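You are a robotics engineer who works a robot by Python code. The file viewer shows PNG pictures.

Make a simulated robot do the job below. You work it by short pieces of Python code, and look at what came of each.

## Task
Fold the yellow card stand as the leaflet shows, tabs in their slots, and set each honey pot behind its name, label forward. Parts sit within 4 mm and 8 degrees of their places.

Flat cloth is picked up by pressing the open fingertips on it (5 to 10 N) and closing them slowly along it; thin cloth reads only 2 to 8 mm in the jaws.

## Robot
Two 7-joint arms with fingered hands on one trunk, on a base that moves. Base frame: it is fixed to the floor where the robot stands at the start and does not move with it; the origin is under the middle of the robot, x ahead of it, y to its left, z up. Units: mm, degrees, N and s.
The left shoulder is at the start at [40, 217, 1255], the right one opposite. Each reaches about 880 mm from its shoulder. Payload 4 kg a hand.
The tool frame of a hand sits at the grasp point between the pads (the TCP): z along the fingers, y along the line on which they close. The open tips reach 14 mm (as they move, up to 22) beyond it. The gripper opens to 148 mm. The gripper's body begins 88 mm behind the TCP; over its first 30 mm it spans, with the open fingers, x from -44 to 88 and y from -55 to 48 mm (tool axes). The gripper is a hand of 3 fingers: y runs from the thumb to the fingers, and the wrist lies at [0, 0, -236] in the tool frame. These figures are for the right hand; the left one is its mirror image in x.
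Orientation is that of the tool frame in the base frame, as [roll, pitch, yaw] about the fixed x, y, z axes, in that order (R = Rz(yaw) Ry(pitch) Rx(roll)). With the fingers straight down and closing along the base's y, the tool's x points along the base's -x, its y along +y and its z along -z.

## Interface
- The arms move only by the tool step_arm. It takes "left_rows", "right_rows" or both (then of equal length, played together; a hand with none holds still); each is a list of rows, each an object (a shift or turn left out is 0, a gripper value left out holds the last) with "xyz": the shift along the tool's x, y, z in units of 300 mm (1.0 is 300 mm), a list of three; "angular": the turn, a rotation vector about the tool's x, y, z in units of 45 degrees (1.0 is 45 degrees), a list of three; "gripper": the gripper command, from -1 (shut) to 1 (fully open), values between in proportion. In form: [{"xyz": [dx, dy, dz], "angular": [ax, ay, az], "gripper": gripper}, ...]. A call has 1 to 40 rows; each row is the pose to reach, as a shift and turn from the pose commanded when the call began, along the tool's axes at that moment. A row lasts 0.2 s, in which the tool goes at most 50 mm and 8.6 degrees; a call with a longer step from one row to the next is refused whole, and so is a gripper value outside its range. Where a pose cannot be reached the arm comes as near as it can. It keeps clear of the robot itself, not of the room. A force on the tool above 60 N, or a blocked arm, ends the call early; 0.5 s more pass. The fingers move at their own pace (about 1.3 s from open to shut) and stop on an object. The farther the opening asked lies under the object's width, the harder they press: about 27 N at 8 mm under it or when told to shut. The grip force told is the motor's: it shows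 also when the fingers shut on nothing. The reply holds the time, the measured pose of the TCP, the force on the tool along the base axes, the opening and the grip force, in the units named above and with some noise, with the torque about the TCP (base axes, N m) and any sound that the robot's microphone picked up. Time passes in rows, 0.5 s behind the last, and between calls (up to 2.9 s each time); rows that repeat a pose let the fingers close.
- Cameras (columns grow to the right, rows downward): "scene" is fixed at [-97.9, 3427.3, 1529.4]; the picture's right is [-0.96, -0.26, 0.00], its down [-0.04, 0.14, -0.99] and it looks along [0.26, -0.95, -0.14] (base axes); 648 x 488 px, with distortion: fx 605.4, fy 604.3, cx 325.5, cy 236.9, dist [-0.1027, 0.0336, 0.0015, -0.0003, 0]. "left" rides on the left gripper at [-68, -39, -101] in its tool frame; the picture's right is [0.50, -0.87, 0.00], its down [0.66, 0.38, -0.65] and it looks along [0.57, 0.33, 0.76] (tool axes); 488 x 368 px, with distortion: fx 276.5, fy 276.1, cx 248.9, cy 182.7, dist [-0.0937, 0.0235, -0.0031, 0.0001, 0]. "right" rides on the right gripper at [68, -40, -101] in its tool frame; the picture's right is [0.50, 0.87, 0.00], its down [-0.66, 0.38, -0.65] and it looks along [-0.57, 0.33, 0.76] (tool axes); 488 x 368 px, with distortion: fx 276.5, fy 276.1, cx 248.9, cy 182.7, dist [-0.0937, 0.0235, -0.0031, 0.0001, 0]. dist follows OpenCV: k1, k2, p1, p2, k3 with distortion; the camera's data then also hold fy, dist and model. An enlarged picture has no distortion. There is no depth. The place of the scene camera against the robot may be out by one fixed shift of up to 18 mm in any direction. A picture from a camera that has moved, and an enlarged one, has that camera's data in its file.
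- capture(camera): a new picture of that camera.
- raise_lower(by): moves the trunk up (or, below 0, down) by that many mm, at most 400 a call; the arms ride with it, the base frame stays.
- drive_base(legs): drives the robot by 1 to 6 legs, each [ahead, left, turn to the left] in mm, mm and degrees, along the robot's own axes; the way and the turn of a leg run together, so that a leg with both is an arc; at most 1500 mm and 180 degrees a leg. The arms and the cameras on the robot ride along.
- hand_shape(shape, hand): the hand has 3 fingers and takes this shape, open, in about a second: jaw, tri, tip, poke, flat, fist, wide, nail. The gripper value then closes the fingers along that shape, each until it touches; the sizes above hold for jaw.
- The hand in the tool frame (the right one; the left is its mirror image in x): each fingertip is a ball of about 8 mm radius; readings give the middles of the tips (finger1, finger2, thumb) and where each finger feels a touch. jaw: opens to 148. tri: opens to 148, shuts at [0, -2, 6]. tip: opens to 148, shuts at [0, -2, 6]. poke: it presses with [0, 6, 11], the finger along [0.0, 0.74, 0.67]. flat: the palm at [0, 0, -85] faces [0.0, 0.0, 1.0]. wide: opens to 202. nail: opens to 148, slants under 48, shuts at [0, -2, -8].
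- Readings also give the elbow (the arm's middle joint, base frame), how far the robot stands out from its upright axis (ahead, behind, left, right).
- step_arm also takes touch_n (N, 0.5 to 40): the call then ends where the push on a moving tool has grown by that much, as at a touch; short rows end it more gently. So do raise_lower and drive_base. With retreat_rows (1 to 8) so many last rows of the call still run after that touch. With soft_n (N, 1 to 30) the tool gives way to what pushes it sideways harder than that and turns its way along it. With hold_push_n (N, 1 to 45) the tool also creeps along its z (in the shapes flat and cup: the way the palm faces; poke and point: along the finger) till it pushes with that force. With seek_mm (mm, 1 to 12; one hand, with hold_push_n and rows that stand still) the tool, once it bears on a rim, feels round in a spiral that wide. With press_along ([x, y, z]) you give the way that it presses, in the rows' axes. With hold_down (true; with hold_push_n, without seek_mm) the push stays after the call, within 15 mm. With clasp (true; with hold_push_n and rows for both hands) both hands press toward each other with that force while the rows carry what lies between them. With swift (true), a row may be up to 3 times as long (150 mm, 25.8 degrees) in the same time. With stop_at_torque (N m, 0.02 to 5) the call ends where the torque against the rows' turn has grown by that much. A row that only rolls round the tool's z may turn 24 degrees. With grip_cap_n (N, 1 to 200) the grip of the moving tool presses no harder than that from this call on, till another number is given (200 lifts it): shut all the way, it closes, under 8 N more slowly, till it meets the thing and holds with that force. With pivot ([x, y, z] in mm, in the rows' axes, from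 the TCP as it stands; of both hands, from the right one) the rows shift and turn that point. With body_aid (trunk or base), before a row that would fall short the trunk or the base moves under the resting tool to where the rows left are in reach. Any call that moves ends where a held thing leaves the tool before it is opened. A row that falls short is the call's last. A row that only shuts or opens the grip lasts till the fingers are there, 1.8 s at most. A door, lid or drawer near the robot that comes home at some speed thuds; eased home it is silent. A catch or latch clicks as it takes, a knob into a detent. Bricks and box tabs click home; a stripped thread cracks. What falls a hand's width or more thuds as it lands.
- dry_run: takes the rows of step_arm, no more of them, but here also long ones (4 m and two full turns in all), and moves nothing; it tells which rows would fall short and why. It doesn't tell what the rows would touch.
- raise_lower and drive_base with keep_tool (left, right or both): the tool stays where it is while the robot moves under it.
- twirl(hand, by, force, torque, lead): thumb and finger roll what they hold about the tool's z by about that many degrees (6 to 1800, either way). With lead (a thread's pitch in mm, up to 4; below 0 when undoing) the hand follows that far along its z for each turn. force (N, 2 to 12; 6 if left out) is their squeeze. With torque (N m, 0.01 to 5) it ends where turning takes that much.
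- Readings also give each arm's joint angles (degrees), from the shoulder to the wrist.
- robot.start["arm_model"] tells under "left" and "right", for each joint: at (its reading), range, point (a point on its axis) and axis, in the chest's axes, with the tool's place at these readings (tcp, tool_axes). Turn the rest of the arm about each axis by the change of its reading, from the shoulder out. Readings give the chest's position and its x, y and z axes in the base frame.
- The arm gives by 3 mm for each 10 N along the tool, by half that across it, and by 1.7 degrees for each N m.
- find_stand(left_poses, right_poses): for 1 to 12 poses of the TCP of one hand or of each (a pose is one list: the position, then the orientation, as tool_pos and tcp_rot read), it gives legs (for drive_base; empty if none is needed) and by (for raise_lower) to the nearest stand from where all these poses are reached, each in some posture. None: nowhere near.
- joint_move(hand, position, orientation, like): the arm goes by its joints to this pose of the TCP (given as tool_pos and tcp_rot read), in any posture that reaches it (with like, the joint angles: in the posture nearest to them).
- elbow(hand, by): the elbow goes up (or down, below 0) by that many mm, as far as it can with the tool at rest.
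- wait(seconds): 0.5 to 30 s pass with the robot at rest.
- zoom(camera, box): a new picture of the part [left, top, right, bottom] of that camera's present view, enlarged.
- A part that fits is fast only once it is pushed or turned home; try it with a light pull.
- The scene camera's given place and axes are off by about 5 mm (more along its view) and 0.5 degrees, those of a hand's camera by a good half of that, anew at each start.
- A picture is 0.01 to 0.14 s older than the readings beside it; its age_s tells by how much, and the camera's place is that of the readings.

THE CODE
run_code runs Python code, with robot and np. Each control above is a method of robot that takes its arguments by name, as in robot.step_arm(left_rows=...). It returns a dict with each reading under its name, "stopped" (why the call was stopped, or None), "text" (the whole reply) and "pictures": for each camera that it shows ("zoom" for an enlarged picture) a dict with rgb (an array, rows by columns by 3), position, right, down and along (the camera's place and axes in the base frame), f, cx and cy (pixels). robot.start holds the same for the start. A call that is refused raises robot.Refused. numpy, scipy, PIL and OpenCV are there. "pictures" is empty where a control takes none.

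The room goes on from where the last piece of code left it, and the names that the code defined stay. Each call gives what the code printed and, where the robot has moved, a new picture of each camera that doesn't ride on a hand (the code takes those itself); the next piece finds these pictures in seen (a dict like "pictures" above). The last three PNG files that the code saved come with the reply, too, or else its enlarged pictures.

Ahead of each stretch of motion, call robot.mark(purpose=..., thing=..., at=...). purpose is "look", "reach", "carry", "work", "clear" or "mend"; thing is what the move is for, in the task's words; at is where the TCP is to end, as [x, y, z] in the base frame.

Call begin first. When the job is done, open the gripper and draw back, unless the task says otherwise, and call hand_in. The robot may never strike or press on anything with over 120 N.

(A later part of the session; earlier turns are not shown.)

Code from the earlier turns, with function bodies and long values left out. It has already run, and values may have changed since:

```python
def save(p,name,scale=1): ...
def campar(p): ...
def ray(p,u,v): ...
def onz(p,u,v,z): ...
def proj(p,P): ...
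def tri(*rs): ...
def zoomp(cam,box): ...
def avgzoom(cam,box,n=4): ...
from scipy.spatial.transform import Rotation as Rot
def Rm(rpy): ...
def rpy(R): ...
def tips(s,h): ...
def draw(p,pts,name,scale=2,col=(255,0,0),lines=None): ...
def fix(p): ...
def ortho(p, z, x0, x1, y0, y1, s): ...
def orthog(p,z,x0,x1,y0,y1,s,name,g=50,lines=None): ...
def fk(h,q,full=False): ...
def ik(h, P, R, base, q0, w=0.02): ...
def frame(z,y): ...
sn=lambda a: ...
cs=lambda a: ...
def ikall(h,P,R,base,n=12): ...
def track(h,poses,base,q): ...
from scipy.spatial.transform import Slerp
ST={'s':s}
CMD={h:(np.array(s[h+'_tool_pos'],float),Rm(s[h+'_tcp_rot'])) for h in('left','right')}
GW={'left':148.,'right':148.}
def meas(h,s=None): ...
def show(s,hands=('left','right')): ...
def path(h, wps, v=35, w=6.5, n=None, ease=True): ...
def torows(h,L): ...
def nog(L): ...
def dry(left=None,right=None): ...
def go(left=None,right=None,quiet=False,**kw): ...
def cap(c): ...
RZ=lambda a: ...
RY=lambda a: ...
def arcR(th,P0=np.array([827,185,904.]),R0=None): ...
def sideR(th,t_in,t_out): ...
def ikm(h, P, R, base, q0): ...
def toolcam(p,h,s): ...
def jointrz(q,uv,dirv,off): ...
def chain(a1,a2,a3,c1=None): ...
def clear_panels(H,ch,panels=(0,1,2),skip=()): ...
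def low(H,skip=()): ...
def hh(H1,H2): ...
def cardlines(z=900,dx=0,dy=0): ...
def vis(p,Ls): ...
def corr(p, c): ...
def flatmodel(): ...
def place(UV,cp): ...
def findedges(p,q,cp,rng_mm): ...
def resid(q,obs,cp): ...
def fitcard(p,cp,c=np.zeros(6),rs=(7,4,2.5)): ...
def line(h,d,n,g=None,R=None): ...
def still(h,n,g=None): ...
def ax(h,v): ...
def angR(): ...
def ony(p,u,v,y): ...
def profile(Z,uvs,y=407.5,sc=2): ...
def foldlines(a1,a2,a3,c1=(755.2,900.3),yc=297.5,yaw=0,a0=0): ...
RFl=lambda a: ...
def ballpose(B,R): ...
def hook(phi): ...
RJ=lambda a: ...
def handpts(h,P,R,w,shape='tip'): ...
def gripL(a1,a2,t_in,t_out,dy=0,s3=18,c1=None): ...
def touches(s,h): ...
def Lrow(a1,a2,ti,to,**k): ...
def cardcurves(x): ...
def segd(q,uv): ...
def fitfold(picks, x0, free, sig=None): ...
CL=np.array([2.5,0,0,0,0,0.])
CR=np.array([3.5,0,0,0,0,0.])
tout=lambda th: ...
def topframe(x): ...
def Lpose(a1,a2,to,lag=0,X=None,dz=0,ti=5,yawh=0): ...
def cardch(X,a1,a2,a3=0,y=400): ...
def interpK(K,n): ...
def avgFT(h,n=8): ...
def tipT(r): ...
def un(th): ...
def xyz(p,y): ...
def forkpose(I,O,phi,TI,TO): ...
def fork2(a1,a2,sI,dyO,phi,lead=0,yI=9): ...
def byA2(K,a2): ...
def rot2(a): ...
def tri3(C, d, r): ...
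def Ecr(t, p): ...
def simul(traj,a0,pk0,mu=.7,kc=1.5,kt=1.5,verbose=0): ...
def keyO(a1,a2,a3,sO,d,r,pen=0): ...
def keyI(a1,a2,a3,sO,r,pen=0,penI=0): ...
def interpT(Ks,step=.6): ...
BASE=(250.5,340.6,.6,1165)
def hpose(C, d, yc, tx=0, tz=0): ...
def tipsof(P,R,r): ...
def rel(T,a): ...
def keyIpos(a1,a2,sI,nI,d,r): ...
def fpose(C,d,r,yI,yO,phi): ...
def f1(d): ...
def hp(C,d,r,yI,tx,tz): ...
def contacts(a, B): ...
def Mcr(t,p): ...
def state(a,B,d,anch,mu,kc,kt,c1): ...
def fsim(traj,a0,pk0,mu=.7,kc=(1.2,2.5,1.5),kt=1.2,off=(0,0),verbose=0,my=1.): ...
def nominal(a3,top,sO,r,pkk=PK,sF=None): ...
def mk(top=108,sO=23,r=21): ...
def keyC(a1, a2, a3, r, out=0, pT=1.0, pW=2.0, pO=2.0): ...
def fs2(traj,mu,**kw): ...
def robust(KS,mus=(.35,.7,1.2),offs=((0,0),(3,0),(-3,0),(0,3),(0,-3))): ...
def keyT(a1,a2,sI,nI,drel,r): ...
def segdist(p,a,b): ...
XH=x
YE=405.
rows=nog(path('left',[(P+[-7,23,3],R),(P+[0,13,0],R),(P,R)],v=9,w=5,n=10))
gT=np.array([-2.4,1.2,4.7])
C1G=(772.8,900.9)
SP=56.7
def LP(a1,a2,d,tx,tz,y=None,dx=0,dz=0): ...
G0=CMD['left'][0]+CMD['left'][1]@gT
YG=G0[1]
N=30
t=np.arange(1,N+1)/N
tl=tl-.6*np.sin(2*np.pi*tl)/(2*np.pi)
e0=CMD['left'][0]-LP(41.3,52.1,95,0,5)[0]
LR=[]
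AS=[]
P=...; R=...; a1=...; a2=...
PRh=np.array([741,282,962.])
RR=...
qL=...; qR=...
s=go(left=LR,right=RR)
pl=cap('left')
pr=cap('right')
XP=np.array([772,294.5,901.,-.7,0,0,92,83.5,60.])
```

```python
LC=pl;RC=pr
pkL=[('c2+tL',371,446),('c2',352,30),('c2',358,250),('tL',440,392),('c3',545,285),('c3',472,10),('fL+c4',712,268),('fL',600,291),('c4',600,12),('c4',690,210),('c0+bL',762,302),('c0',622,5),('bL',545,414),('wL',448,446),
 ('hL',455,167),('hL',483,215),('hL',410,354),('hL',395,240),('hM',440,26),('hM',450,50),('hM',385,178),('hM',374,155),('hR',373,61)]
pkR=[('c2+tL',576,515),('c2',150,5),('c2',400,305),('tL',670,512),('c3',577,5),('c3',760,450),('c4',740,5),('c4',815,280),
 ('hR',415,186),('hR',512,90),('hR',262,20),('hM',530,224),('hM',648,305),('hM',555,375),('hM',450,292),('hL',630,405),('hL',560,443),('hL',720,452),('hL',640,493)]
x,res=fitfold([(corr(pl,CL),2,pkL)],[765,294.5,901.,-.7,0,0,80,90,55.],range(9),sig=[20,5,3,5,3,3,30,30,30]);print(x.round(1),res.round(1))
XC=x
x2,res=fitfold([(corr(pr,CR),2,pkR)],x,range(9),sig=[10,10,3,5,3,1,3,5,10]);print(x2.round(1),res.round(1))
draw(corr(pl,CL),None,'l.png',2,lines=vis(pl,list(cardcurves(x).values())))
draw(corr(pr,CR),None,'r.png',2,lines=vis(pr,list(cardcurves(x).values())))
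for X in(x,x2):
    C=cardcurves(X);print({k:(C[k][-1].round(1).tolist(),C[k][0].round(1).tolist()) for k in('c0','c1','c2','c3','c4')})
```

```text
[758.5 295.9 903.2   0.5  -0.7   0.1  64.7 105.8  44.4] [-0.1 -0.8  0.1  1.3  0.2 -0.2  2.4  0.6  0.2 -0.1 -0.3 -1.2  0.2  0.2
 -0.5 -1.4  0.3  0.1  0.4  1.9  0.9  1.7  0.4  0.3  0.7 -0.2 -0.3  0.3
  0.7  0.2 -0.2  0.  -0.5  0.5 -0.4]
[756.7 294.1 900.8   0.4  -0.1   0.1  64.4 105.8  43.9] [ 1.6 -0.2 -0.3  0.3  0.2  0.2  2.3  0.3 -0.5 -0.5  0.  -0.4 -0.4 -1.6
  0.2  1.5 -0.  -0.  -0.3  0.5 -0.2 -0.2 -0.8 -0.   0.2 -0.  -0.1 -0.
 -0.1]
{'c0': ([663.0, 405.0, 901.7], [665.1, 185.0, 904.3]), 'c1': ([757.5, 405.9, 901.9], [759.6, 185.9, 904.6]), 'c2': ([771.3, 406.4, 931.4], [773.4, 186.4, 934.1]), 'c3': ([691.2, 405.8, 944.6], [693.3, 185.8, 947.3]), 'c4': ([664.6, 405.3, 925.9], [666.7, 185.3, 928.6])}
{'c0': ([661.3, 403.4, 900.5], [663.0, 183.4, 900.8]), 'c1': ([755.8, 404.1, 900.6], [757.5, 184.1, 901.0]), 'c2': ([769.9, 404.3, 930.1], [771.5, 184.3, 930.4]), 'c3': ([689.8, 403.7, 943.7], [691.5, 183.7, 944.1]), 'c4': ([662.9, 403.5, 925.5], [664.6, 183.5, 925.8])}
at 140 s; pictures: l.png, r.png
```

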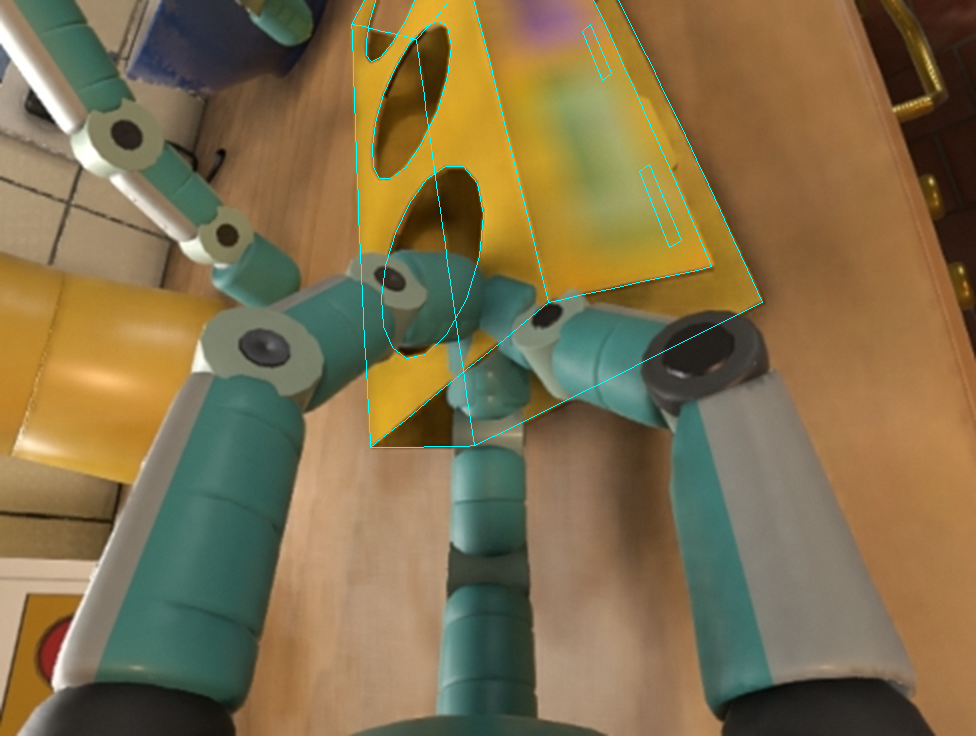

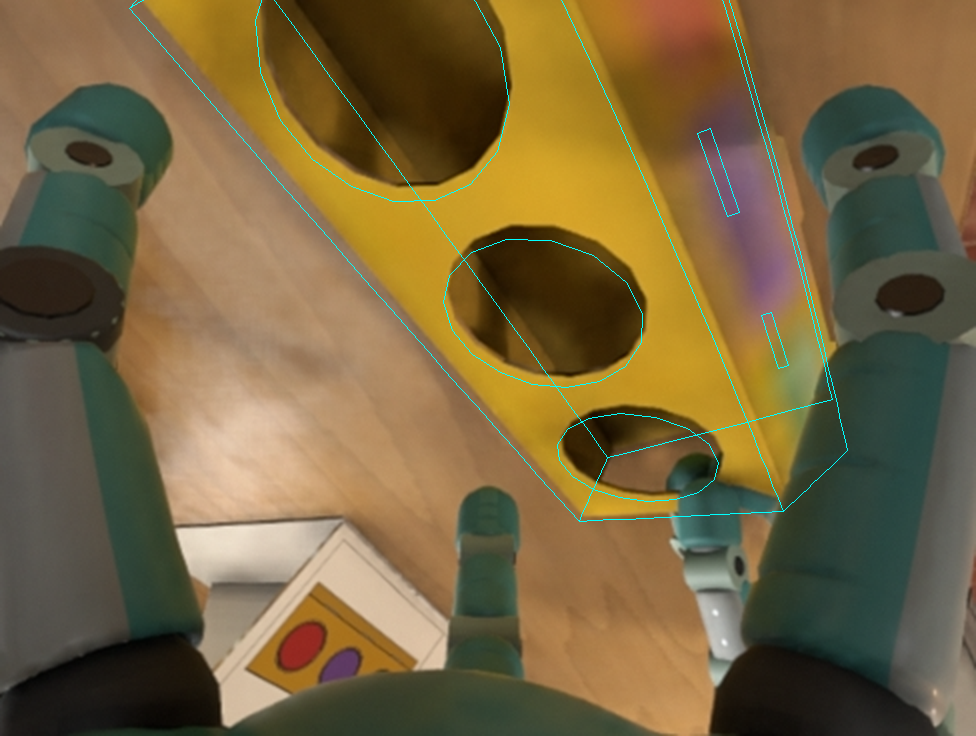

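```python
rR=51.
TR=np.array([[.866*rR,.5*rR,6],[-.866*rR,.5*rR,6],[0,-rR,6]])
def claw(c2,top,y=331,gapT=0,gapB=0,zb=-3,yaw=0):
    # back fingertips behind crease 2, front fingertip on the top
    B=np.array([c2[0]+7.9+gapB,c2[1]+zb]);u,n=un(top);L=1.5*rR
    dn=-(7.9+gapT)-(B-c2)@n;Fp=B+n*dn+u*np.sqrt(L*L-dn*dn)
    lean=-np.degrees(np.arctan2(Fp[1]-B[1],B[0]-Fp[0]));R=RZ(yaw)@RJ(lean)
    return xyz(Fp,y)-R@TR[0],R,2*rR-16
XM=(XC+x2)/2;XM[2]=901.;XM[4]=0
c2now=cardcurves(XM)['c2'][-1][[0,2]];c1now=cardcurves(XM)['c1'][-1][[0,2]];print(c2now,c1now)
c2new=c1now+32.6*np.array([cs(95),sn(95)]);print(c2new)
P0,R0_=CMD['left']
LR=[]
n_=10
for i in range(1,n_+1):
    v=i/n_;v=v-.5*np.sin(2*np.pi*v)/(2*np.pi);a=64.5+30.5*v;d=c1now+32.6*np.array([cs(a),sn(a)])-c2now
    LR.append((P0+xyz(d,0)*[1,1,.9],R0_,None))
print(LR[-1][0]-P0)
Pc,Rc_,wc=claw(c2new+[.5,0],170,gapT=1,gapB=1.5);print(Pc,rpy(Rc_),(Pc+TR@Rc_.T).round(1))
RR=path('right',[(Pc+[6,-22,26],RJ(-6),95),(Pc+[4,0,14],Rc_,wc)],n=n_)
qR=np.array(ST['s']['right_joint angles'])
for i in range(n_):
    HL=handpts('left',*LR[i][:2],0);HR=handpts('right',*RR[i]);qR,eR,_=ikm('right',*RR[i][:2],BASE,qR)
    d=LR[i][0]-P0;ch=cardch(XM,64.5,105.8,44,300)+d[[0,2]]
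    print(i,RR[i][0].round(0),round(RR[i][2]),clear_panels(HR,ch,panels=(1,2)),hh(HL,HR),qR.round(0),round(eR))
print(hh(HL,handpts('right',Pc,Rc_,wc)))
```

```text
[770.59 930.47] [756.66 901.  ]
[753.82 933.48]
[-16.77   0.     2.7 ]
[741.25 331.   943.94] [ 170.95  -15.25 -148.79] [[690.8 331.  953.7]
 [763.7 375.2 930.5]
 [763.7 286.8 930.5]]
0 [743. 286. 965.] 140 (10.8, 'fA2', 2) (61.1, 'fB2', 'fB2') [  97.   22.  -94.  102. -123.  105.  108.] 0
1 [744. 290. 967.] 132 (11.4, 'fA2', 2) (61.2, 'fB2', 'fB2') [  97.   21.  -93.   99. -121.  106.  105.] 0
2 [745. 295. 968.] 122 (10.9, 'fA2', 2) (61.1, 'fB2', 'fB2') [  97.   20.  -93.   96. -119.  107.  102.] 0
3 [747. 301. 969.] 111 (10.8, 'fA2', 2) (60.6, 'fB2', 'fB2') [  97.   18.  -93.   92. -116.  108.   99.] 0
4 [747. 307. 970.] 99 (13.6, 'fA2', 1) (59.8, 'fB2', 'fB2') [  97.   16.  -94.   88. -114.  110.   96.] 0
5 [747. 313. 970.] 94 (16.6, 'fA2', 1) (58.4, 'fB2', 'fB2') [  97.   15.  -94.   83. -112.  111.   93.] 0
6 [747. 318. 968.] 91 (17.7, 'fA2', 1) (57.0, 'fB2', 'fB2') [  96.   13.  -95.   80. -110.  113.   90.] 0
7 [747. 323. 965.] 89 (14.9, 'fB2', 1) (55.5, 'fB2', 'fB2') [  96.   11.  -95.   76. -109.  114.   87.] 0
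8 [746. 327. 961.] 88 (11.7, 'th2', 1) (53.4, 'fB2', 'fA2') [  95.   10.  -96.   73. -108.  116.   85.] 0
9 [745. 331. 958.] 86 (8.3, 'fB2', 1) (49.1, 'fB2', 'fA2') [  95.    9.  -96.   70. -107.  117.   83.] 0
(46.4, 'fB2', 'fA2')
at 140 s; pictures: none, as the robot has not moved
```

```python
CMD['right']=(meas('right')[0],CMD['right'][1])
RR=path('right',[(Pc+[6,-22,26],RJ(-6),95),(Pc+[4,0,14],Rc_,wc)],n=n_)
robot.mark(purpose='work',thing='card stand: stand the back wall upright',at=[float(a) for a in LR[-1][0]])
s=go(left=LR,right=RR)
print(tips(s,'left').round(1),touches(s,'left'));print(tips(s,'right').round(1))
pl=cap('left');pr=cap('right')
XP=XM.copy();XP[6:]=95,75,44
draw(corr(pl,CL),None,'l.png',2,lines=vis(pl,list(cardcurves(XP).values())));save(pl,'l2.png',2)
draw(corr(pr,CR),None,'r.png',2,lines=vis(pr,list(cardcurves(XP).values())))
```

```text
t 141.9 stopped: None
  left pos [697.5, 399.5, 941.6] rot [141.2, 63.0, 57.9] F [0.5, 0.3, 5.2] M [-0.41, -0.24, 0.01] w 1.7 gf 26.8
    tips [[-8.9, 3.3, 5.2], [5.6, 2.3, 5.4], [-0.1, -5.6, 4.3]] q [35.2, 45.1, -41.0, 116.2, -97.3, 56.8, -163.0]
  right pos [745.1, 332.5, 956.1] rot [170.6, -15.4, -149.1] F [0.8, -0.1, 0.2] M [-0.01, 0.03, -0.02] w 86.2 gf 0.1
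    tips [[44.1, 24.9, 5.2], [-43.5, 24.9, 5.0], [-0.1, -50.6, 5.9]] q [95.3, 9.1, -96.4, 71.0, -106.2, 116.1, 83.5]
  > left_touch: [[-5.9, 1.5, 8.0], -, [-7.7, -19.9, -9.8]]
  > left joints allow a turn about the tool's z of: [10.0, -360.0]
  > right joints allow a turn about the tool's z of: [90.0, -250.0]
[[699.4 391.5 948.6]
 [701.9 396.8 935.4]
 [692.8 395.2 938.6]] [array([698.8, 389.9, 944.5]), None, array([675. , 404.4, 946.3])]
[[695.3 332.3 966.8]
 [767.9 375.7 943.7]
 [767.1 288.6 942.5]]
at 142 s; pictures: scene, l.png, l2.png, r.png
```

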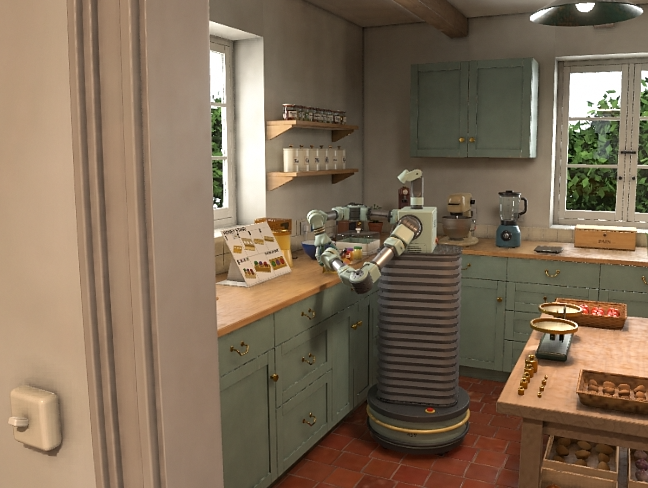

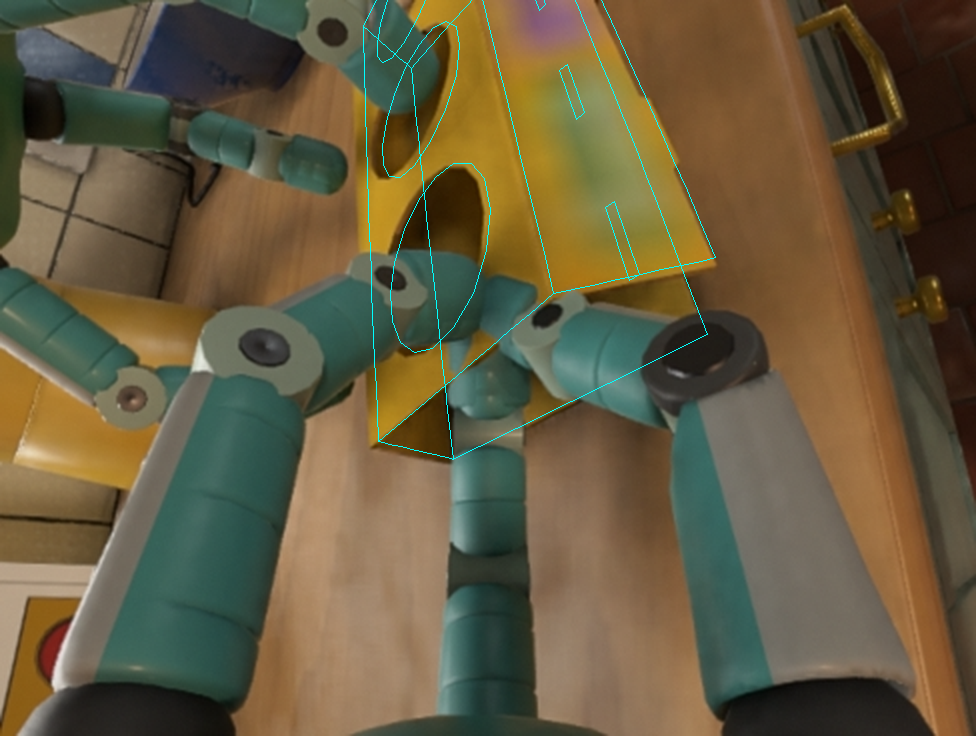

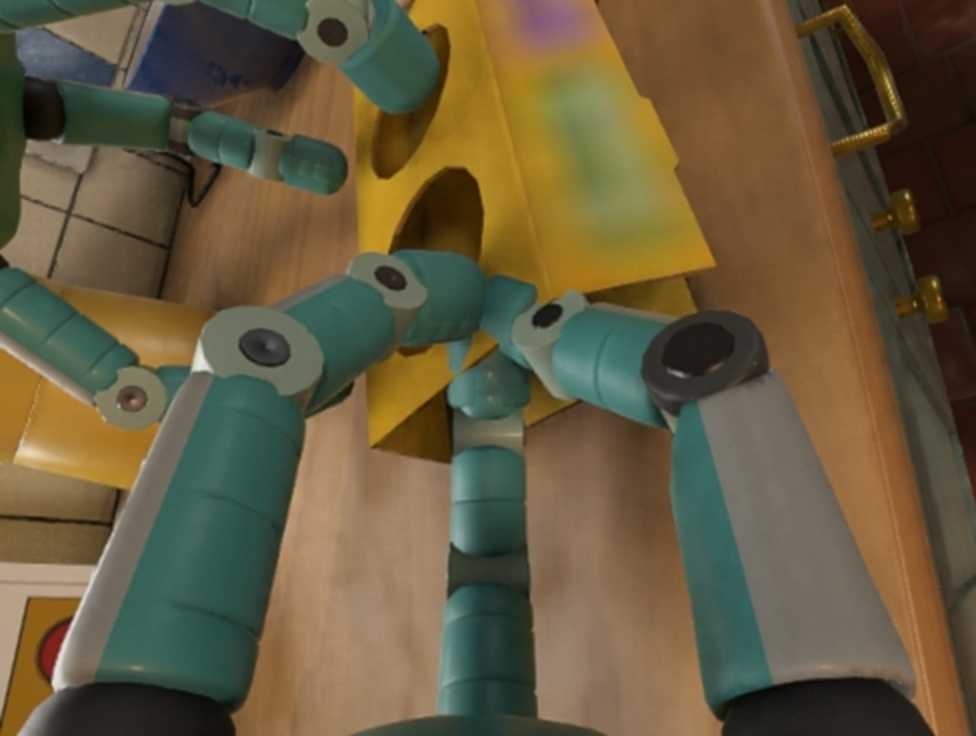

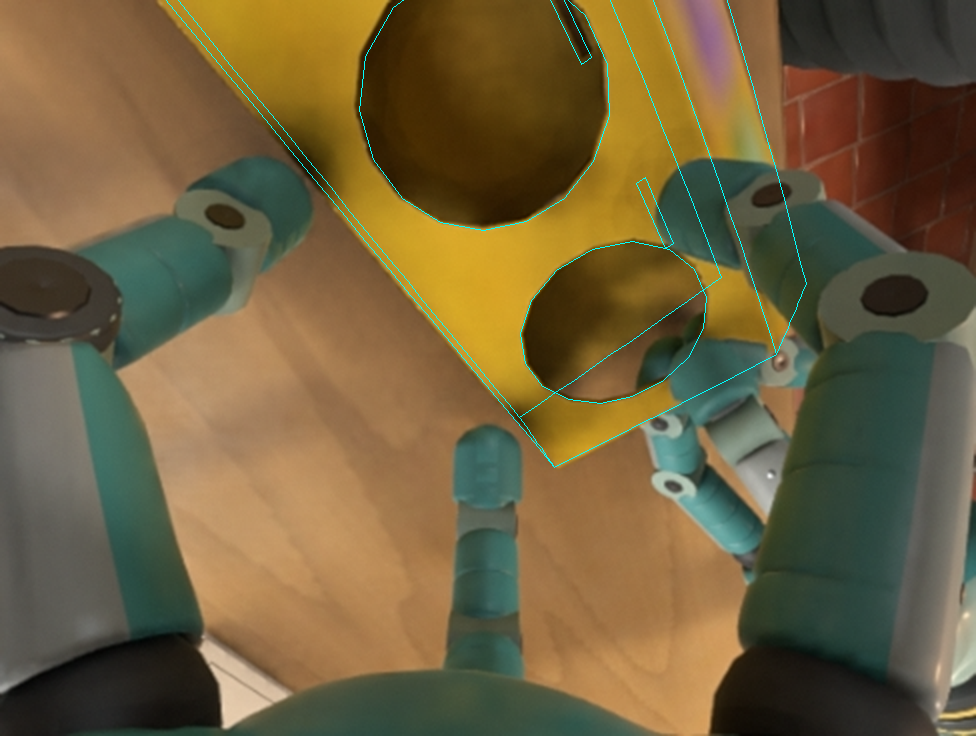

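```python
CMD['right']=(meas('right')[0],CMD['right'][1])
Pc,Rc_,wc=claw(c2new+[.5,0],170,gapT=0,gapB=1.)
RR=nog(path('right',[(Pc,Rc_)],n=4))
LL=still('left',4)
robot.mark(purpose='reach',thing='card stand: hold the top down',at=[float(a) for a in Pc])
s=go(right=RR)
print(tips(s,'right').round(1),touches(s,'right'))
robot.mark(purpose='clear',thing='card stand: left edge of the top',at=[float(a) for a in CMD['left'][0]])
s=go(left=still('left',1,8.));show(s,['right'])
print(tips(s,'left').round(1),touches(s,'left'));print(tips(s,'right').round(1),touches(s,'right'))
pl=cap('left');pr=cap('right')
draw(corr(pl,CL),None,'l.png',2,lines=vis(pl,list(cardcurves(XP).values())))
draw(corr(pr,CR),None,'r.png',2,lines=vis(pr,list(cardcurves(XP).values())))
```

```text
t 143.3 stopped: None
  right pos [739.3, 331.3, 945.6] rot [171.1, -14.9, -148.8] F [2.7, 0.1, 1.0] M [-0.09, -0.08, 0.05] w 86.2 gf 0.1
    tips [[44.1, 24.9, 5.2], [-44.2, 26.4, 6.7], [-0.1, -50.6, 5.9]] q [94.2, 9.9, -96.2, 73.3, -107.0, 114.5, 85.5]
  > left_touch: [[-5.6, 0.8, 7.9], -, [-7.5, -21.0, -9.1]]
  > right_touch: [-, -, [4.9, -48.2, 8.7]]
  > right joints allow a turn about the tool's z of: [90.0, -250.0]
[[689.4 330.8 955.7]
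 [761.2 376.3 931.8]
 [761.8 287.6 932.4]] [None, None, array([755.7, 287.1, 931.3])]
t 145.4 stopped: None
  left pos [696.7, 400.6, 941.8] rot [140.0, 63.2, 56.9] F [-0.4, -0.1, 0.1] M [0.02, -0.05, 0.01] w 8.9 gf 0.2
    tips [[-11.5, 6.5, 6.3], [9.9, 6.9, 6.3], [0.6, -14.2, 6.2]] q [34.6, 45.1, -40.6, 116.3, -96.6, 56.4, -163.9]
  > left_mean force: [-0.44, 0.32, 0.79]
  > right_mean force: [1.01, -0.29, 1.52]
  > right_touch: [[47.3, 23.4, 15.0], -, -]
  > left joints allow a turn about the tool's z of: [10.0, -360.0]
t 145.4 stopped: None
  right pos [739.2, 330.6, 945.0] rot [170.8, -15.0, -148.8] F [0.6, -0.5, 0.6] M [0.01, 0.02, 0.01] w 85.9 gf 0.2
    tips [[45.3, 24.4, 5.7], [-44.2, 26.4, 6.7], [0.2, -49.8, 5.3]] q [94.0, 10.0, -96.2, 73.4, -107.0, 114.5, 85.6]
  > left_mean force: [-0.44, 0.32, 0.79]
  > right_mean force: [1.01, -0.29, 1.52]
  > right_touch: [[47.3, 23.4, 15.0], -, -]
  > left joints allow a turn about the tool's z of: [10.0, -360.0]
[[701.1 390.8 951.8]
 [706.8 398.9 932.8]
 [684.3 394.2 935. ]] None
[[688.4 329.1 955.1]
 [761.1 375.6 931.2]
 [761.1 287.4 932.3]] [array([684.5, 327.3, 946.6]), None, None]
at 145 s; pictures: scene, l.png, r.png
```

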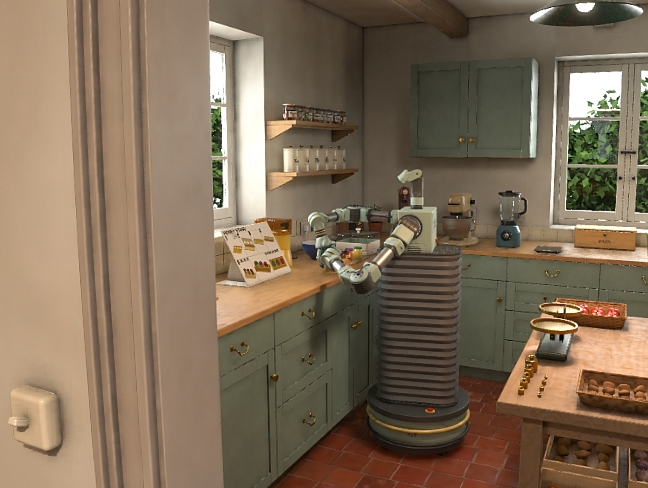

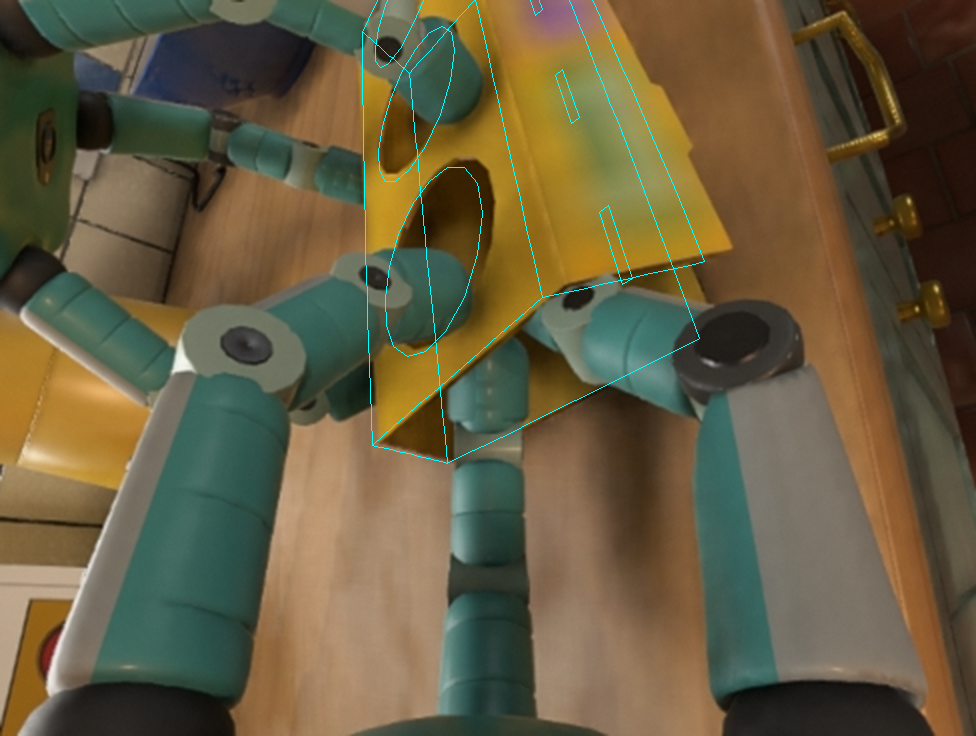

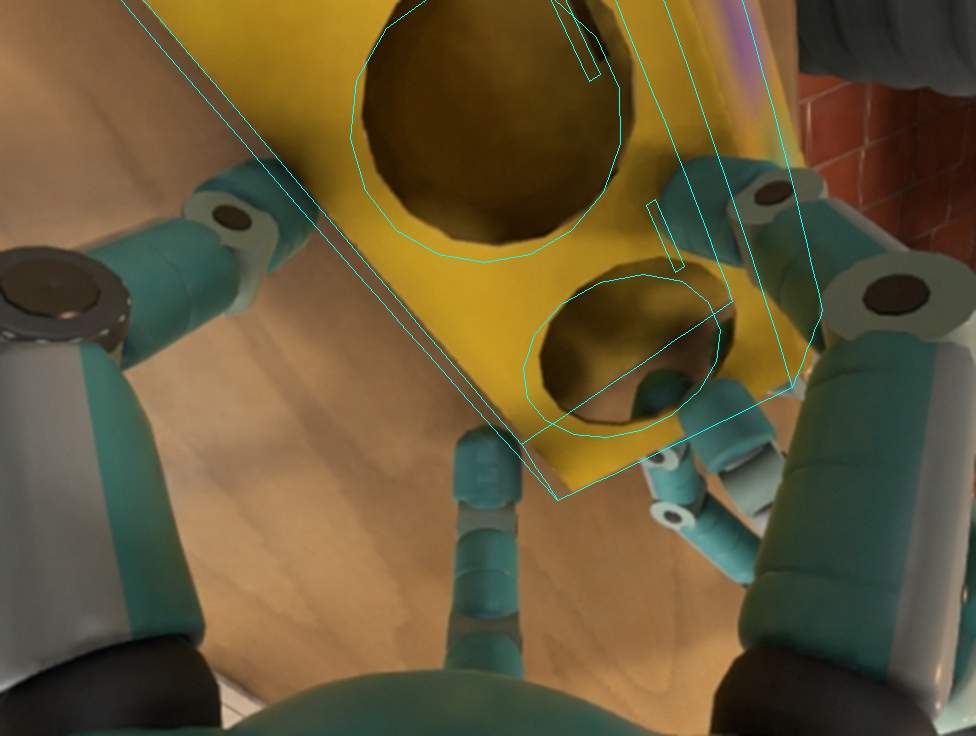

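```python
pkL=[('c2+tL',378,443),('c2',362,160),('tL',440,390),('tL',520,320),('c3',556,270),('c3',484,10),('fL+c4',732,248),('fL',600,276),('c4',612,10),('c4',710,200),('c0',700,290),('bL',555,411),('wL+c1',452,461),
 ('hL',465,159),('hL',493,200),('hL',410,349),('hM',392,173),('hM',380,150)]
pkR=[('c2+tL',574,490),('c2',143,5),('c2',420,305),('tL',640,459),('c3',652,5),('c3',700,140),('c4',747,5),
 ('hM',500,244),('hM',363,110),('hM',635,100),('hM',395,20),('hL',540,355),('hL',660,258),('hL',610,424),('hL',734,320)]
x,res=fitfold([(corr(pl,CL),2,pkL)],XP,range(9),sig=[20,5,1,5,.5,3,30,30,30]);print(x.round(1),res.round(1))
x2,res=fitfold([(corr(pr,CR),2,pkR)],x,range(9),sig=[10,10,1,5,.5,1,2,5,10]);print(x2.round(1),res.round(1))
for X in(x,x2):
    C=cardcurves(X);print({k:(C[k][-1].round(1).tolist(),C[k][0].round(1).tolist()) for k in('c0','c1','c2','c3','c4')})
XQ=(x+x2)/2
T2=np.array([9.9,6.9,6.3])
def pushL(b,d=170,tx=-28,tz=38):
    R=hpose((0,0),d,0,tx,tz)[1];return np.array(b,float)-R@T2,R,None
q0=np.array(ST['s']['left_joint angles']);HRn=handpts('right',*meas('right'),86)
for d,tx,tz in((170,-28,38),(180,-28,34),(170,-22,36),(180,-22,32),(190,-28,32)):
  for b in((642,392,942),(664,392,912)):
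    P,R,_=pushL(b,d,tx,tz);q,e,el=ikm('left',P,R,BASE,q0);H=handpts('left',P,R,9)
    print(d,tx,tz,P.round(0),q.round(0),round(e,1),el.round(0),low(H)[:2],hh(H,HRn),clear_panels(H,chain(90,90,90,(755,901)),skip=('fA2',)))
```

```text
[754.5 296.8 903.4   1.4  -0.3   0.5  95.2  75.3  43.1] [-0.5 -0.2  0.7  0.  -0.4  0.8  1.4  1.6 -1.   0.   0.4 -1.3 -0.1  0.1
  0.6  0.8  0.8 -0.1 -0.1  1.   0.3 -0.2  0.3  2.4  0.2 -0.6  0.1  0.
  0.  -0. ]
[754.4 295.5 901.2   1.9   0.2   0.5  95.5  76.1  45.4] [-0.1 -0.9 -0.2 -5.   1.1 14.2 14.9  0.   2.8 -1.2 -2.6  0.   0.4  0.7
 -0.1 -1.2 -0.  -0.1 -2.3  0.1  1.   0.1  0.1  0.2  0.2]
{'c0': ([657.2, 404.3, 902.1], [662.8, 184.4, 903.2]), 'c1': ([751.7, 406.7, 902.9], [757.2, 186.8, 904.0]), 'c2': ([748.5, 406.8, 935.3], [754.0, 186.9, 936.4]), 'c3': ([668.3, 404.8, 948.1], [673.9, 184.9, 949.2]), 'c4': ([641.4, 404.1, 929.9], [647.0, 184.1, 931.0])}
{'c0': ([656.3, 402.2, 900.7], [663.7, 182.3, 899.9]), 'c1': ([750.7, 405.4, 901.5], [758.1, 185.5, 900.8]), 'c2': ([747.3, 405.2, 934.0], [754.7, 185.3, 933.2]), 'c3': ([666.9, 402.4, 945.0], [674.3, 182.5, 944.3]), 'c4': ([641.1, 401.6, 925.2], [648.6, 181.7, 924.5])}
170 -28 38 [631. 389. 950.] [  39.   46.  -47.  141. -143.   72. -125.] 15.8 [472. 805. 969.] [('fA2', 32.2), ('th2', 32.6)] (51.4, 'fB2', 'fA2') (23.7, 'fA1', 2)
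170 -28 38 [653. 389. 920.] [  32.   43.  -43.  139. -147.   74. -130.] 0.0 [455. 791. 939.] [('fA2', 2.2), ('th2', 2.6)] (43.5, 'fB2', 'fA2') (2.1, 'fA1', 2)
180 -28 34 [630. 390. 948.] [  30.   44.  -39.  141. -142.   71. -140.] 15.5 [444. 798. 939.] [('th2', 29.4), ('th1', 30.7)] (54.3, 'fB2', 'fA2') (22.5, 'fA1', 1)
180 -28 34 [652. 390. 918.] [  28.   44.  -42.  138. -145.   66. -139.] 0.0 [437. 798. 934.] [('th2', -0.6), ('th1', 0.7)] (46.4, 'fB2', 'fA2') (1.1, 'fA1', 2)
170 -22 36 [631. 390. 950.] [  35.   45.  -41.  141. -137.   74. -132.] 0.9 [463. 802. 958.] [('fA2', 32.1), ('th2', 33.2)] (52.5, 'fB2', 'fA2') (21.7, 'fA1', 2)
170 -22 36 [653. 390. 920.] [  33.   44.  -43.  135. -136.   69. -137.] 0.0 [456. 799. 948.] [('fA2', 2.1), ('th2', 3.2)] (44.4, 'fB2', 'fA2') (0.7, 'fA1', 2)
180 -22 32 [630. 391. 949.] [  33.   48.  -43.  141. -136.   64. -139.] 0.0 [447. 816. 961.] [('th2', 30.0), ('th1', 31.3)] (55.6, 'fB2', 'fA2') (20.4, 'fA1', 1)
180 -22 32 [652. 391. 919.] [  31.   47.  -44.  134. -133.   60. -145.] 0.0 [442. 809. 949.] [('th2', -0.0), ('th1', 1.3)] (47.4, 'fB2', 'fA2') (-0.3, 'fA1', 2)
190 -28 32 [629. 391. 946.] [  23.   40.  -31.  141. -142.   74. -156.] 14.6 [424. 781. 910.] [('th1', 25.4), ('th2', 26.0)] (56.8, 'fB2', 'fA2') (21.9, 'fA1', 2)
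190 -28 32 [651. 391. 916.] [  26.   45.  -42.  138. -145.   62. -149.] 0.0 [428. 802. 933.] [('th1', -4.6), ('th2', -4.0)] (49.0, 'fB2', 'fA2') (0.0, 'fA1', 2)
at 145 s; pictures: none, as the robot has not moved
```

```python
CMD['left']=(meas('left')[0],meas('left')[1]);CMD['right']=(meas('right')[0],CMD['right'][1])
P0,R0_=CMD['left']
PO=dict(d=165,tx=-17,tz=36)
Pa,Ra,_=pushL((643,393,937),**PO)
Rm_=Slerp([0,1],Rot.from_matrix(np.array([R0_,Ra])))([.45,.85]).as_matrix()
LL=nog(path('left',[(P0+[3,9,-2],R0_),(P0+[-2,25,-2],R0_),(np.array([662,424,942.]),Rm_[0]),(Pa+[0,18,4],Rm_[1]),(Pa,Ra)],v=10,w=4,n=15))
Pc2,Rc2,_=claw(np.array([753.3,933.6]),176,y=330,gapT=.5,gapB=-.5,yaw=1.5)
print(Pc2-CMD['right'][0],(Pc2+TR@Rc2.T).round(1))
RR=still('right',6)+nog(path('right',[(Pc2,Rc2)],n=7))+[(Pc2,Rc2,None)]*2
YL=404.;q=q0
for i,a in enumerate(LL):
    top=170.5 if i<8 else 173 if i<11 else 176;H=handpts('left',a[0],a[1],9);q,e,el=ikm('left',a[0],a[1],BASE,q)
    print(i,a[0].round(0),clear_panels(H,chain(95,top-95,44,(751.5,901))),low(H)[:1],round(q[3]),round(q[6]),round(e,1))
```

```text
[-2.18  0.74 -3.16] [[685.9 330.  946.7]
 [759.5 376.1 930.6]
 [761.8 287.8 930.6]]
0 [699. 406. 940.] (-0.5, 'th2', 1) [('fA0', 16.1)] 115 -166 0.0
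1 [700. 412. 940.] (0.1, 'fB2', 1) [('fA0', 15.7)] 114 -168 0.0
2 [698. 420. 940.] (2.3, 'fB2', 1) [('fA0', 15.7)] 114 -169 0.2
3 [695. 426. 940.] (5.9, 'fB2', 1) [('fA0', 15.7)] 115 -169 1.7
4 [690. 426. 940.] (5.2, 'fB2', 1) [('fA0', 17.1)] 117 -166 0.0
5 [681. 425. 940.] (4.1, 'fB2', 1) [('fA0', 19.2)] 120 -162 0.0
6 [671. 425. 941.] (2.7, 'fB2', 1) [('fA1', 20.6)] 123 -156 0.0
7 [661. 424. 942.] (1.9, 'fB2', 2) [('fA1', 22.2)] 126 -151 0.0
8 [652. 422. 944.] (7.3, 'fB2', 2) [('fA2', 24.7)] 129 -146 0.0
9 [642. 418. 947.] (7.8, 'fA2', 2) [('fA2', 27.7)] 133 -141 0.0
10 [636. 414. 949.] (6.7, 'fA2', 2) [('fA2', 30.0)] 135 -137 0.0
11 [633. 409. 950.] (8.8, 'fA2', 2) [('fA2', 30.9)] 136 -134 0.0
12 [633. 404. 950.] (6.6, 'fA2', 2) [('fA2', 30.4)] 137 -132 0.0
13 [633. 398. 948.] (5.1, 'fA2', 2) [('fA2', 29.0)] 137 -131 0.0
14 [633. 391. 946.] (3.6, 'fA2', 2) [('fA2', 27.1)] 137 -129 0.0
at 145 s; pictures: none, as the robot has not moved
```

```python
Rm_=Slerp([0,1],Rot.from_matrix(np.array([R0_,Ra])))([.1,.45,.85]).as_matrix()
LL=nog(path('left',[(P0+[3,10,-2],R0_),(P0+[-3,28,-2],Rm_[0]),(np.array([662,428,944.]),Rm_[1]),(Pa+[0,20,5],Rm_[2]),(Pa+[0,0,1],Ra)],v=10,w=4,n=15))
robot.mark(purpose='reach',thing='card stand: front wall',at=[float(a) for a in Pa])
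s=go(left=LL,right=RR)
print(tips(s,'left').round(1),touches(s,'left'));print(tips(s,'right').round(1),touches(s,'right'))
pl=cap('left');pr=cap('right')
XP=XQ.copy();XP[2]=901;XP[4:]=0,0,94,82,52
draw(corr(pl,CL),None,'l.png',2,lines=vis(pl,list(cardcurves(XP).values())));save(pl,'l2.png',2)
draw(corr(pr,CR),None,'r.png',2,lines=vis(pr,list(cardcurves(XP).values())))
```

```text
t 149.1 stopped: None
  left pos [632.5, 393.3, 947.2] rot [155.3, 49.8, 75.8] F [-2.3, 4.7, -0.4] M [-0.08, -0.02, 0.03] w 7.6 gf 0.0
    tips [[-10.5, 7.2, 7.1], [11.3, 5.0, 5.6], [-0.1, -12.7, 6.2]] q [42.0, 48.2, -48.1, 138.2, -129.5, 69.5, -127.8]
  right pos [738.6, 330.7, 940.7] rot [173.7, -10.7, -147.8] F [1.6, -5.4, 2.0] M [-0.05, 0.09, 0.29] w 85.4 gf 0.0
    tips [[45.5, 20.7, 5.7], [-44.2, 26.4, 6.7], [-0.1, -51.1, 6.4]] q [94.1, 11.4, -95.5, 79.4, -110.0, 111.0, 90.1]
  > left_touch: [[-5.7, 2.6, 7.1], [14.6, 12.3, -2.8], [-5.1, -16.3, -6.0]]
  > right_touch: [[45.0, 24.4, 12.9], -, -]
  > left joints allow a turn about the tool's z of: [120.0, -350.0]
  > right joints allow a turn about the tool's z of: [110.0, -260.0]
[[639.4 381.8 953. ]
 [640.4 396.5 936.6]
 [621.8 387.3 940.2]] [array([635.8, 384.5, 948.1]), array([646. , 405.7, 941. ]), array([614.7, 393.3, 950.2])]
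[[688.9 324.5 945.8]
 [760.4 376.3 928.8]
 [763.5 287.2 928.9]] [array([685.9, 327.9, 939.1]), None, None]
at 149 s; pictures: scene, l.png, l2.png, r.png
```

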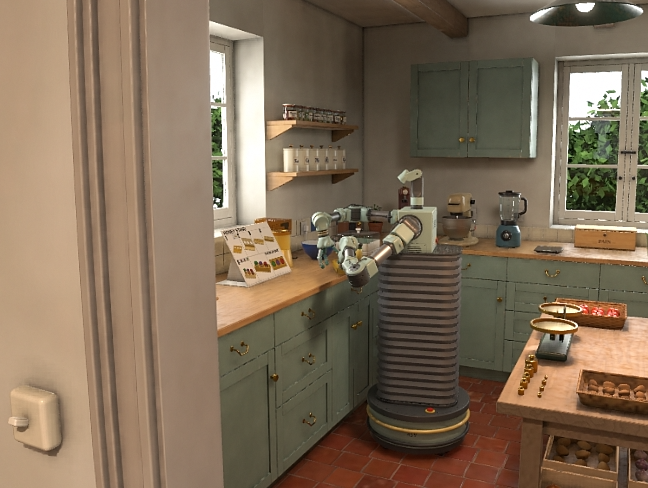

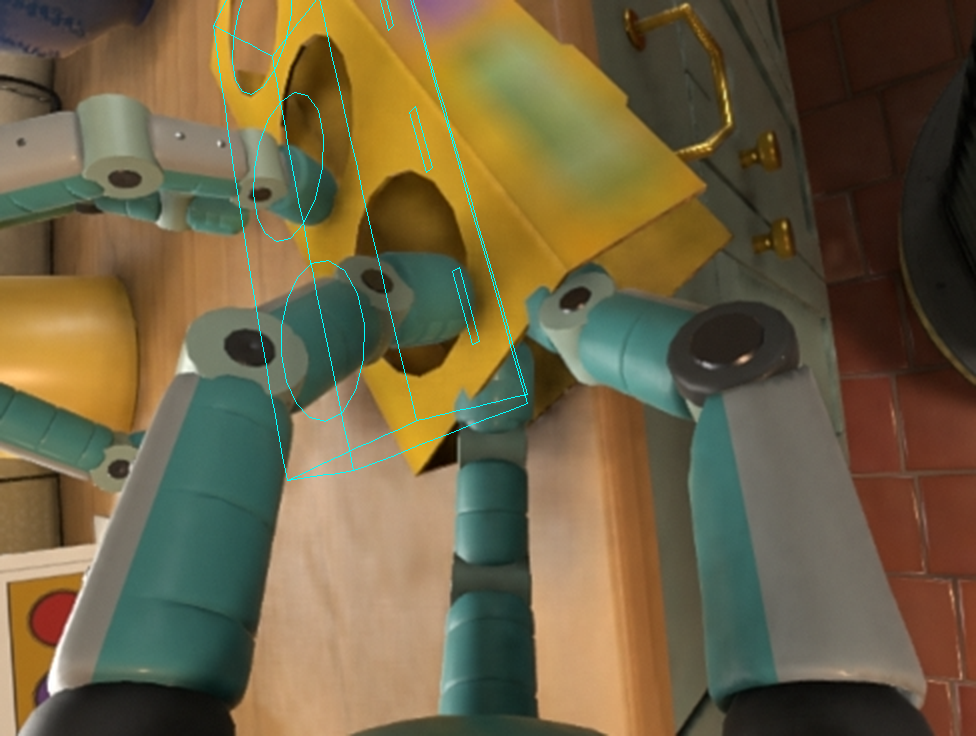

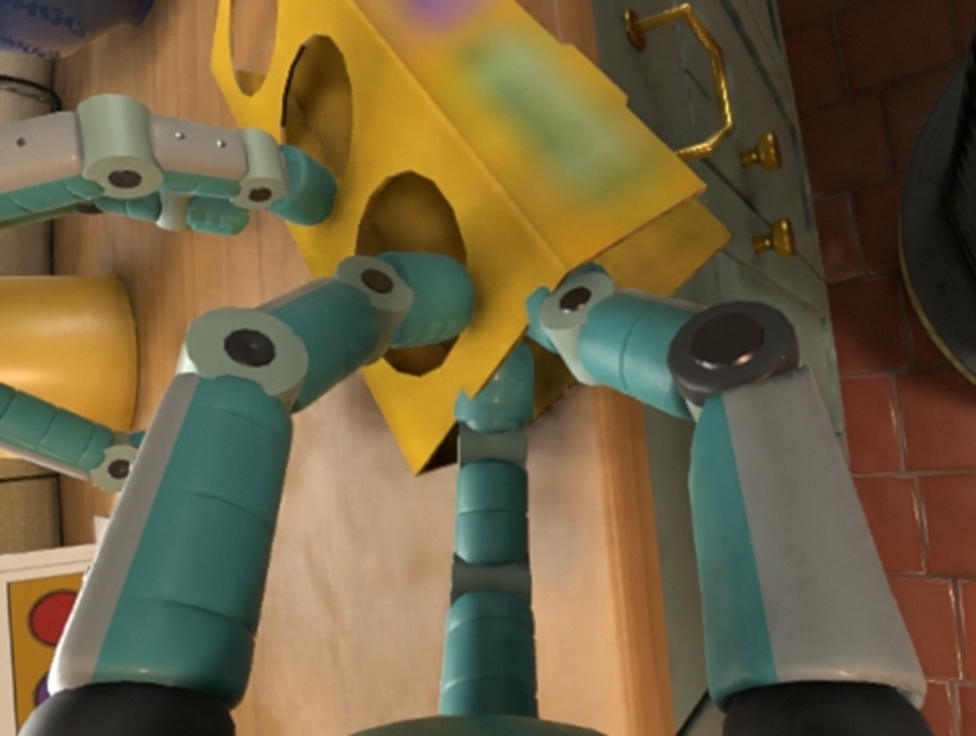

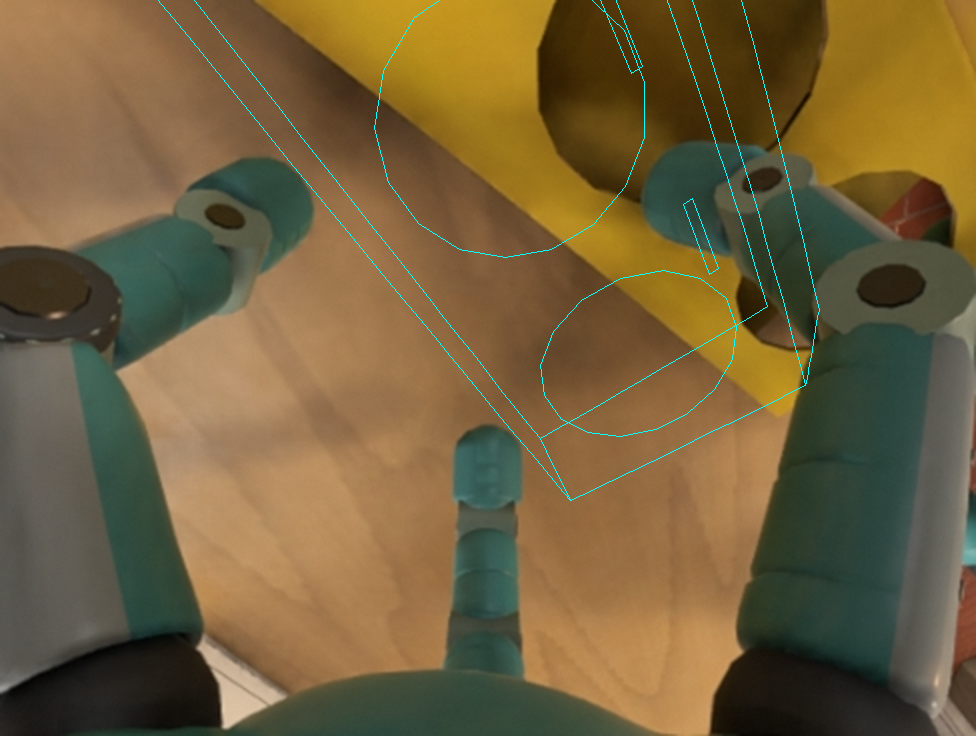

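```python
LM=pl;RM=pr
pkL=[('c2+tL',417,475),('c2',365,380),('c2',290,230),('c2+tR',211,64),('tL',455,425),('tL',520,340),('c3',560,265),('c3',355,5),('fL+c4',707,188),('fL',600,255),('c4',520,5),('c4',660,135),('c0+bL',730,238),('c0',698,200),('bL',680,290),('bL',540,416),
 ('hL',412,171),('hL',462,235),('hL',418,375),('hL',358,235),('hM',322,35),('hM',351,110),('hM',284,110),('hR',250,97),('hR',232,30)]
pkR=[('c2+tL',777,416),('c2',262,3),('c2',600,272),('c3',950,10),('hM',538,85),('hM',560,12),('hM',828,40),('hM',610,190),('hL',736,295),('hL',900,171),('hL',790,347),('hL',952,220)]
x0=[706,300,901,16,0,0,90,80,44]
x,res=fitfold([(corr(pl,CL),2,pkL)],x0,range(9),sig=[60,60,3,20,3,3,30,30,30]);print(x.round(1),res.round(1))
x2,res=fitfold([(corr(pl,CL),2,pkL),(corr(pr,CR),2,pkR)],x,range(9),sig=[60,60,3,20,3,3,30,30,30]);print(x2.round(1),res.round(1))
for X in(x,x2):
    C=cardcurves(X);print({k:(C[k][-1].round(1).tolist(),C[k][0].round(1).tolist()) for k in('c0','c1','c2','c3','c4')})
XD=x2
draw(corr(pl,CL),None,'l.png',2,lines=vis(pl,list(cardcurves(x2).values())))
draw(corr(pr,CR),None,'r.png',2,lines=vis(pr,list(cardcurves(x2).values())))
o,T=topframe(XD)
print('L tips in top frame',((tips(s,'left')-o)@T).round(1));print('L touch',((np.array(touches(s,'left'))-o)@T).round(1))
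print('R tips',((tips(s,'right')-o)@T).round(1),((touches(s,'right')[0]-o)@T).round(1))
```

```text
[709.5 312.9 904.4  20.8  -0.4  -0.5  77.5  89.5  44.6] [-1.2 -0.8  0.3  0.3 -0.4 -0.5 -0.5  0.3  0.1  0.6  0.6  0.3  0.3 -0.1
 -2.   0.7  1.  -1.  -1.2 -0.3 -0.3  0.1  1.8 -0.6  0.3  1.7  0.3 -0.5
  1.   0.1  0.2  1.1  0.2 -0.1 -0.2 -0.4  0.3  0. ]
[709.6 311.2 903.6  20.4  -0.9   0.2  76.4  89.7  43.9] [ 0.5  0.   1.9  1.5  0.4 -0.1  0.1  0.5  0.2  1.4  1.  -0.3  0.4  0.5
 -2.3  0.7  0.9 -0.9 -1.7 -1.8  0.2  0.9  0.1 -1.2  1.3  2.4 -0.  -2.1
  0.9 -2.3 -0.  -1.  -0.9 -2.4 -2.8 -0.1  2.   4.1  0.4 -3.7  3.6  0.6
  0.  -0.  -0.2 -0.  -0.2  0.2 -0.   0.  -0. ]
{'c0': ([582.1, 382.3, 904.5], [660.1, 176.6, 906.1]), 'c1': ([670.5, 415.8, 903.6], [748.5, 210.1, 905.2]), 'c2': ([677.3, 418.6, 935.3], [755.3, 212.9, 937.0]), 'c3': ([603.4, 390.8, 954.4], [681.4, 185.1, 956.0]), 'c4': ([577.4, 380.8, 937.7], [655.4, 175.1, 939.3])}
{'c0': ([582.7, 381.4, 901.6], [659.3, 175.2, 905.1]), 'c1': ([671.3, 414.3, 901.9], [747.9, 208.1, 905.4]), 'c2': ([678.2, 417.4, 933.6], [754.8, 211.2, 937.1]), 'c3': ([604.1, 390.2, 952.9], [680.8, 184.0, 956.3]), 'c4': ([577.9, 380.2, 936.6], [654.5, 174.0, 940.0])}
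L tips in top frame [[ 51.9  89.9  -7. ]
 [ 42.2 103.5   7.3]
 [ 63.1 101.4   8.8]]
L touch [[ 53.1  93.7  -1.7]
 [ 35.  110.1   1. ]
 [ 69.9 109.3   0. ]]
R tips [[ 24.2  19.   -5.2]
 [-62.3  42.9  -9.2]
 [-35.3 -41.7  -1.3]] [24.2 23.4  1.7]
at 149 s; pictures: l.png, r.png
```

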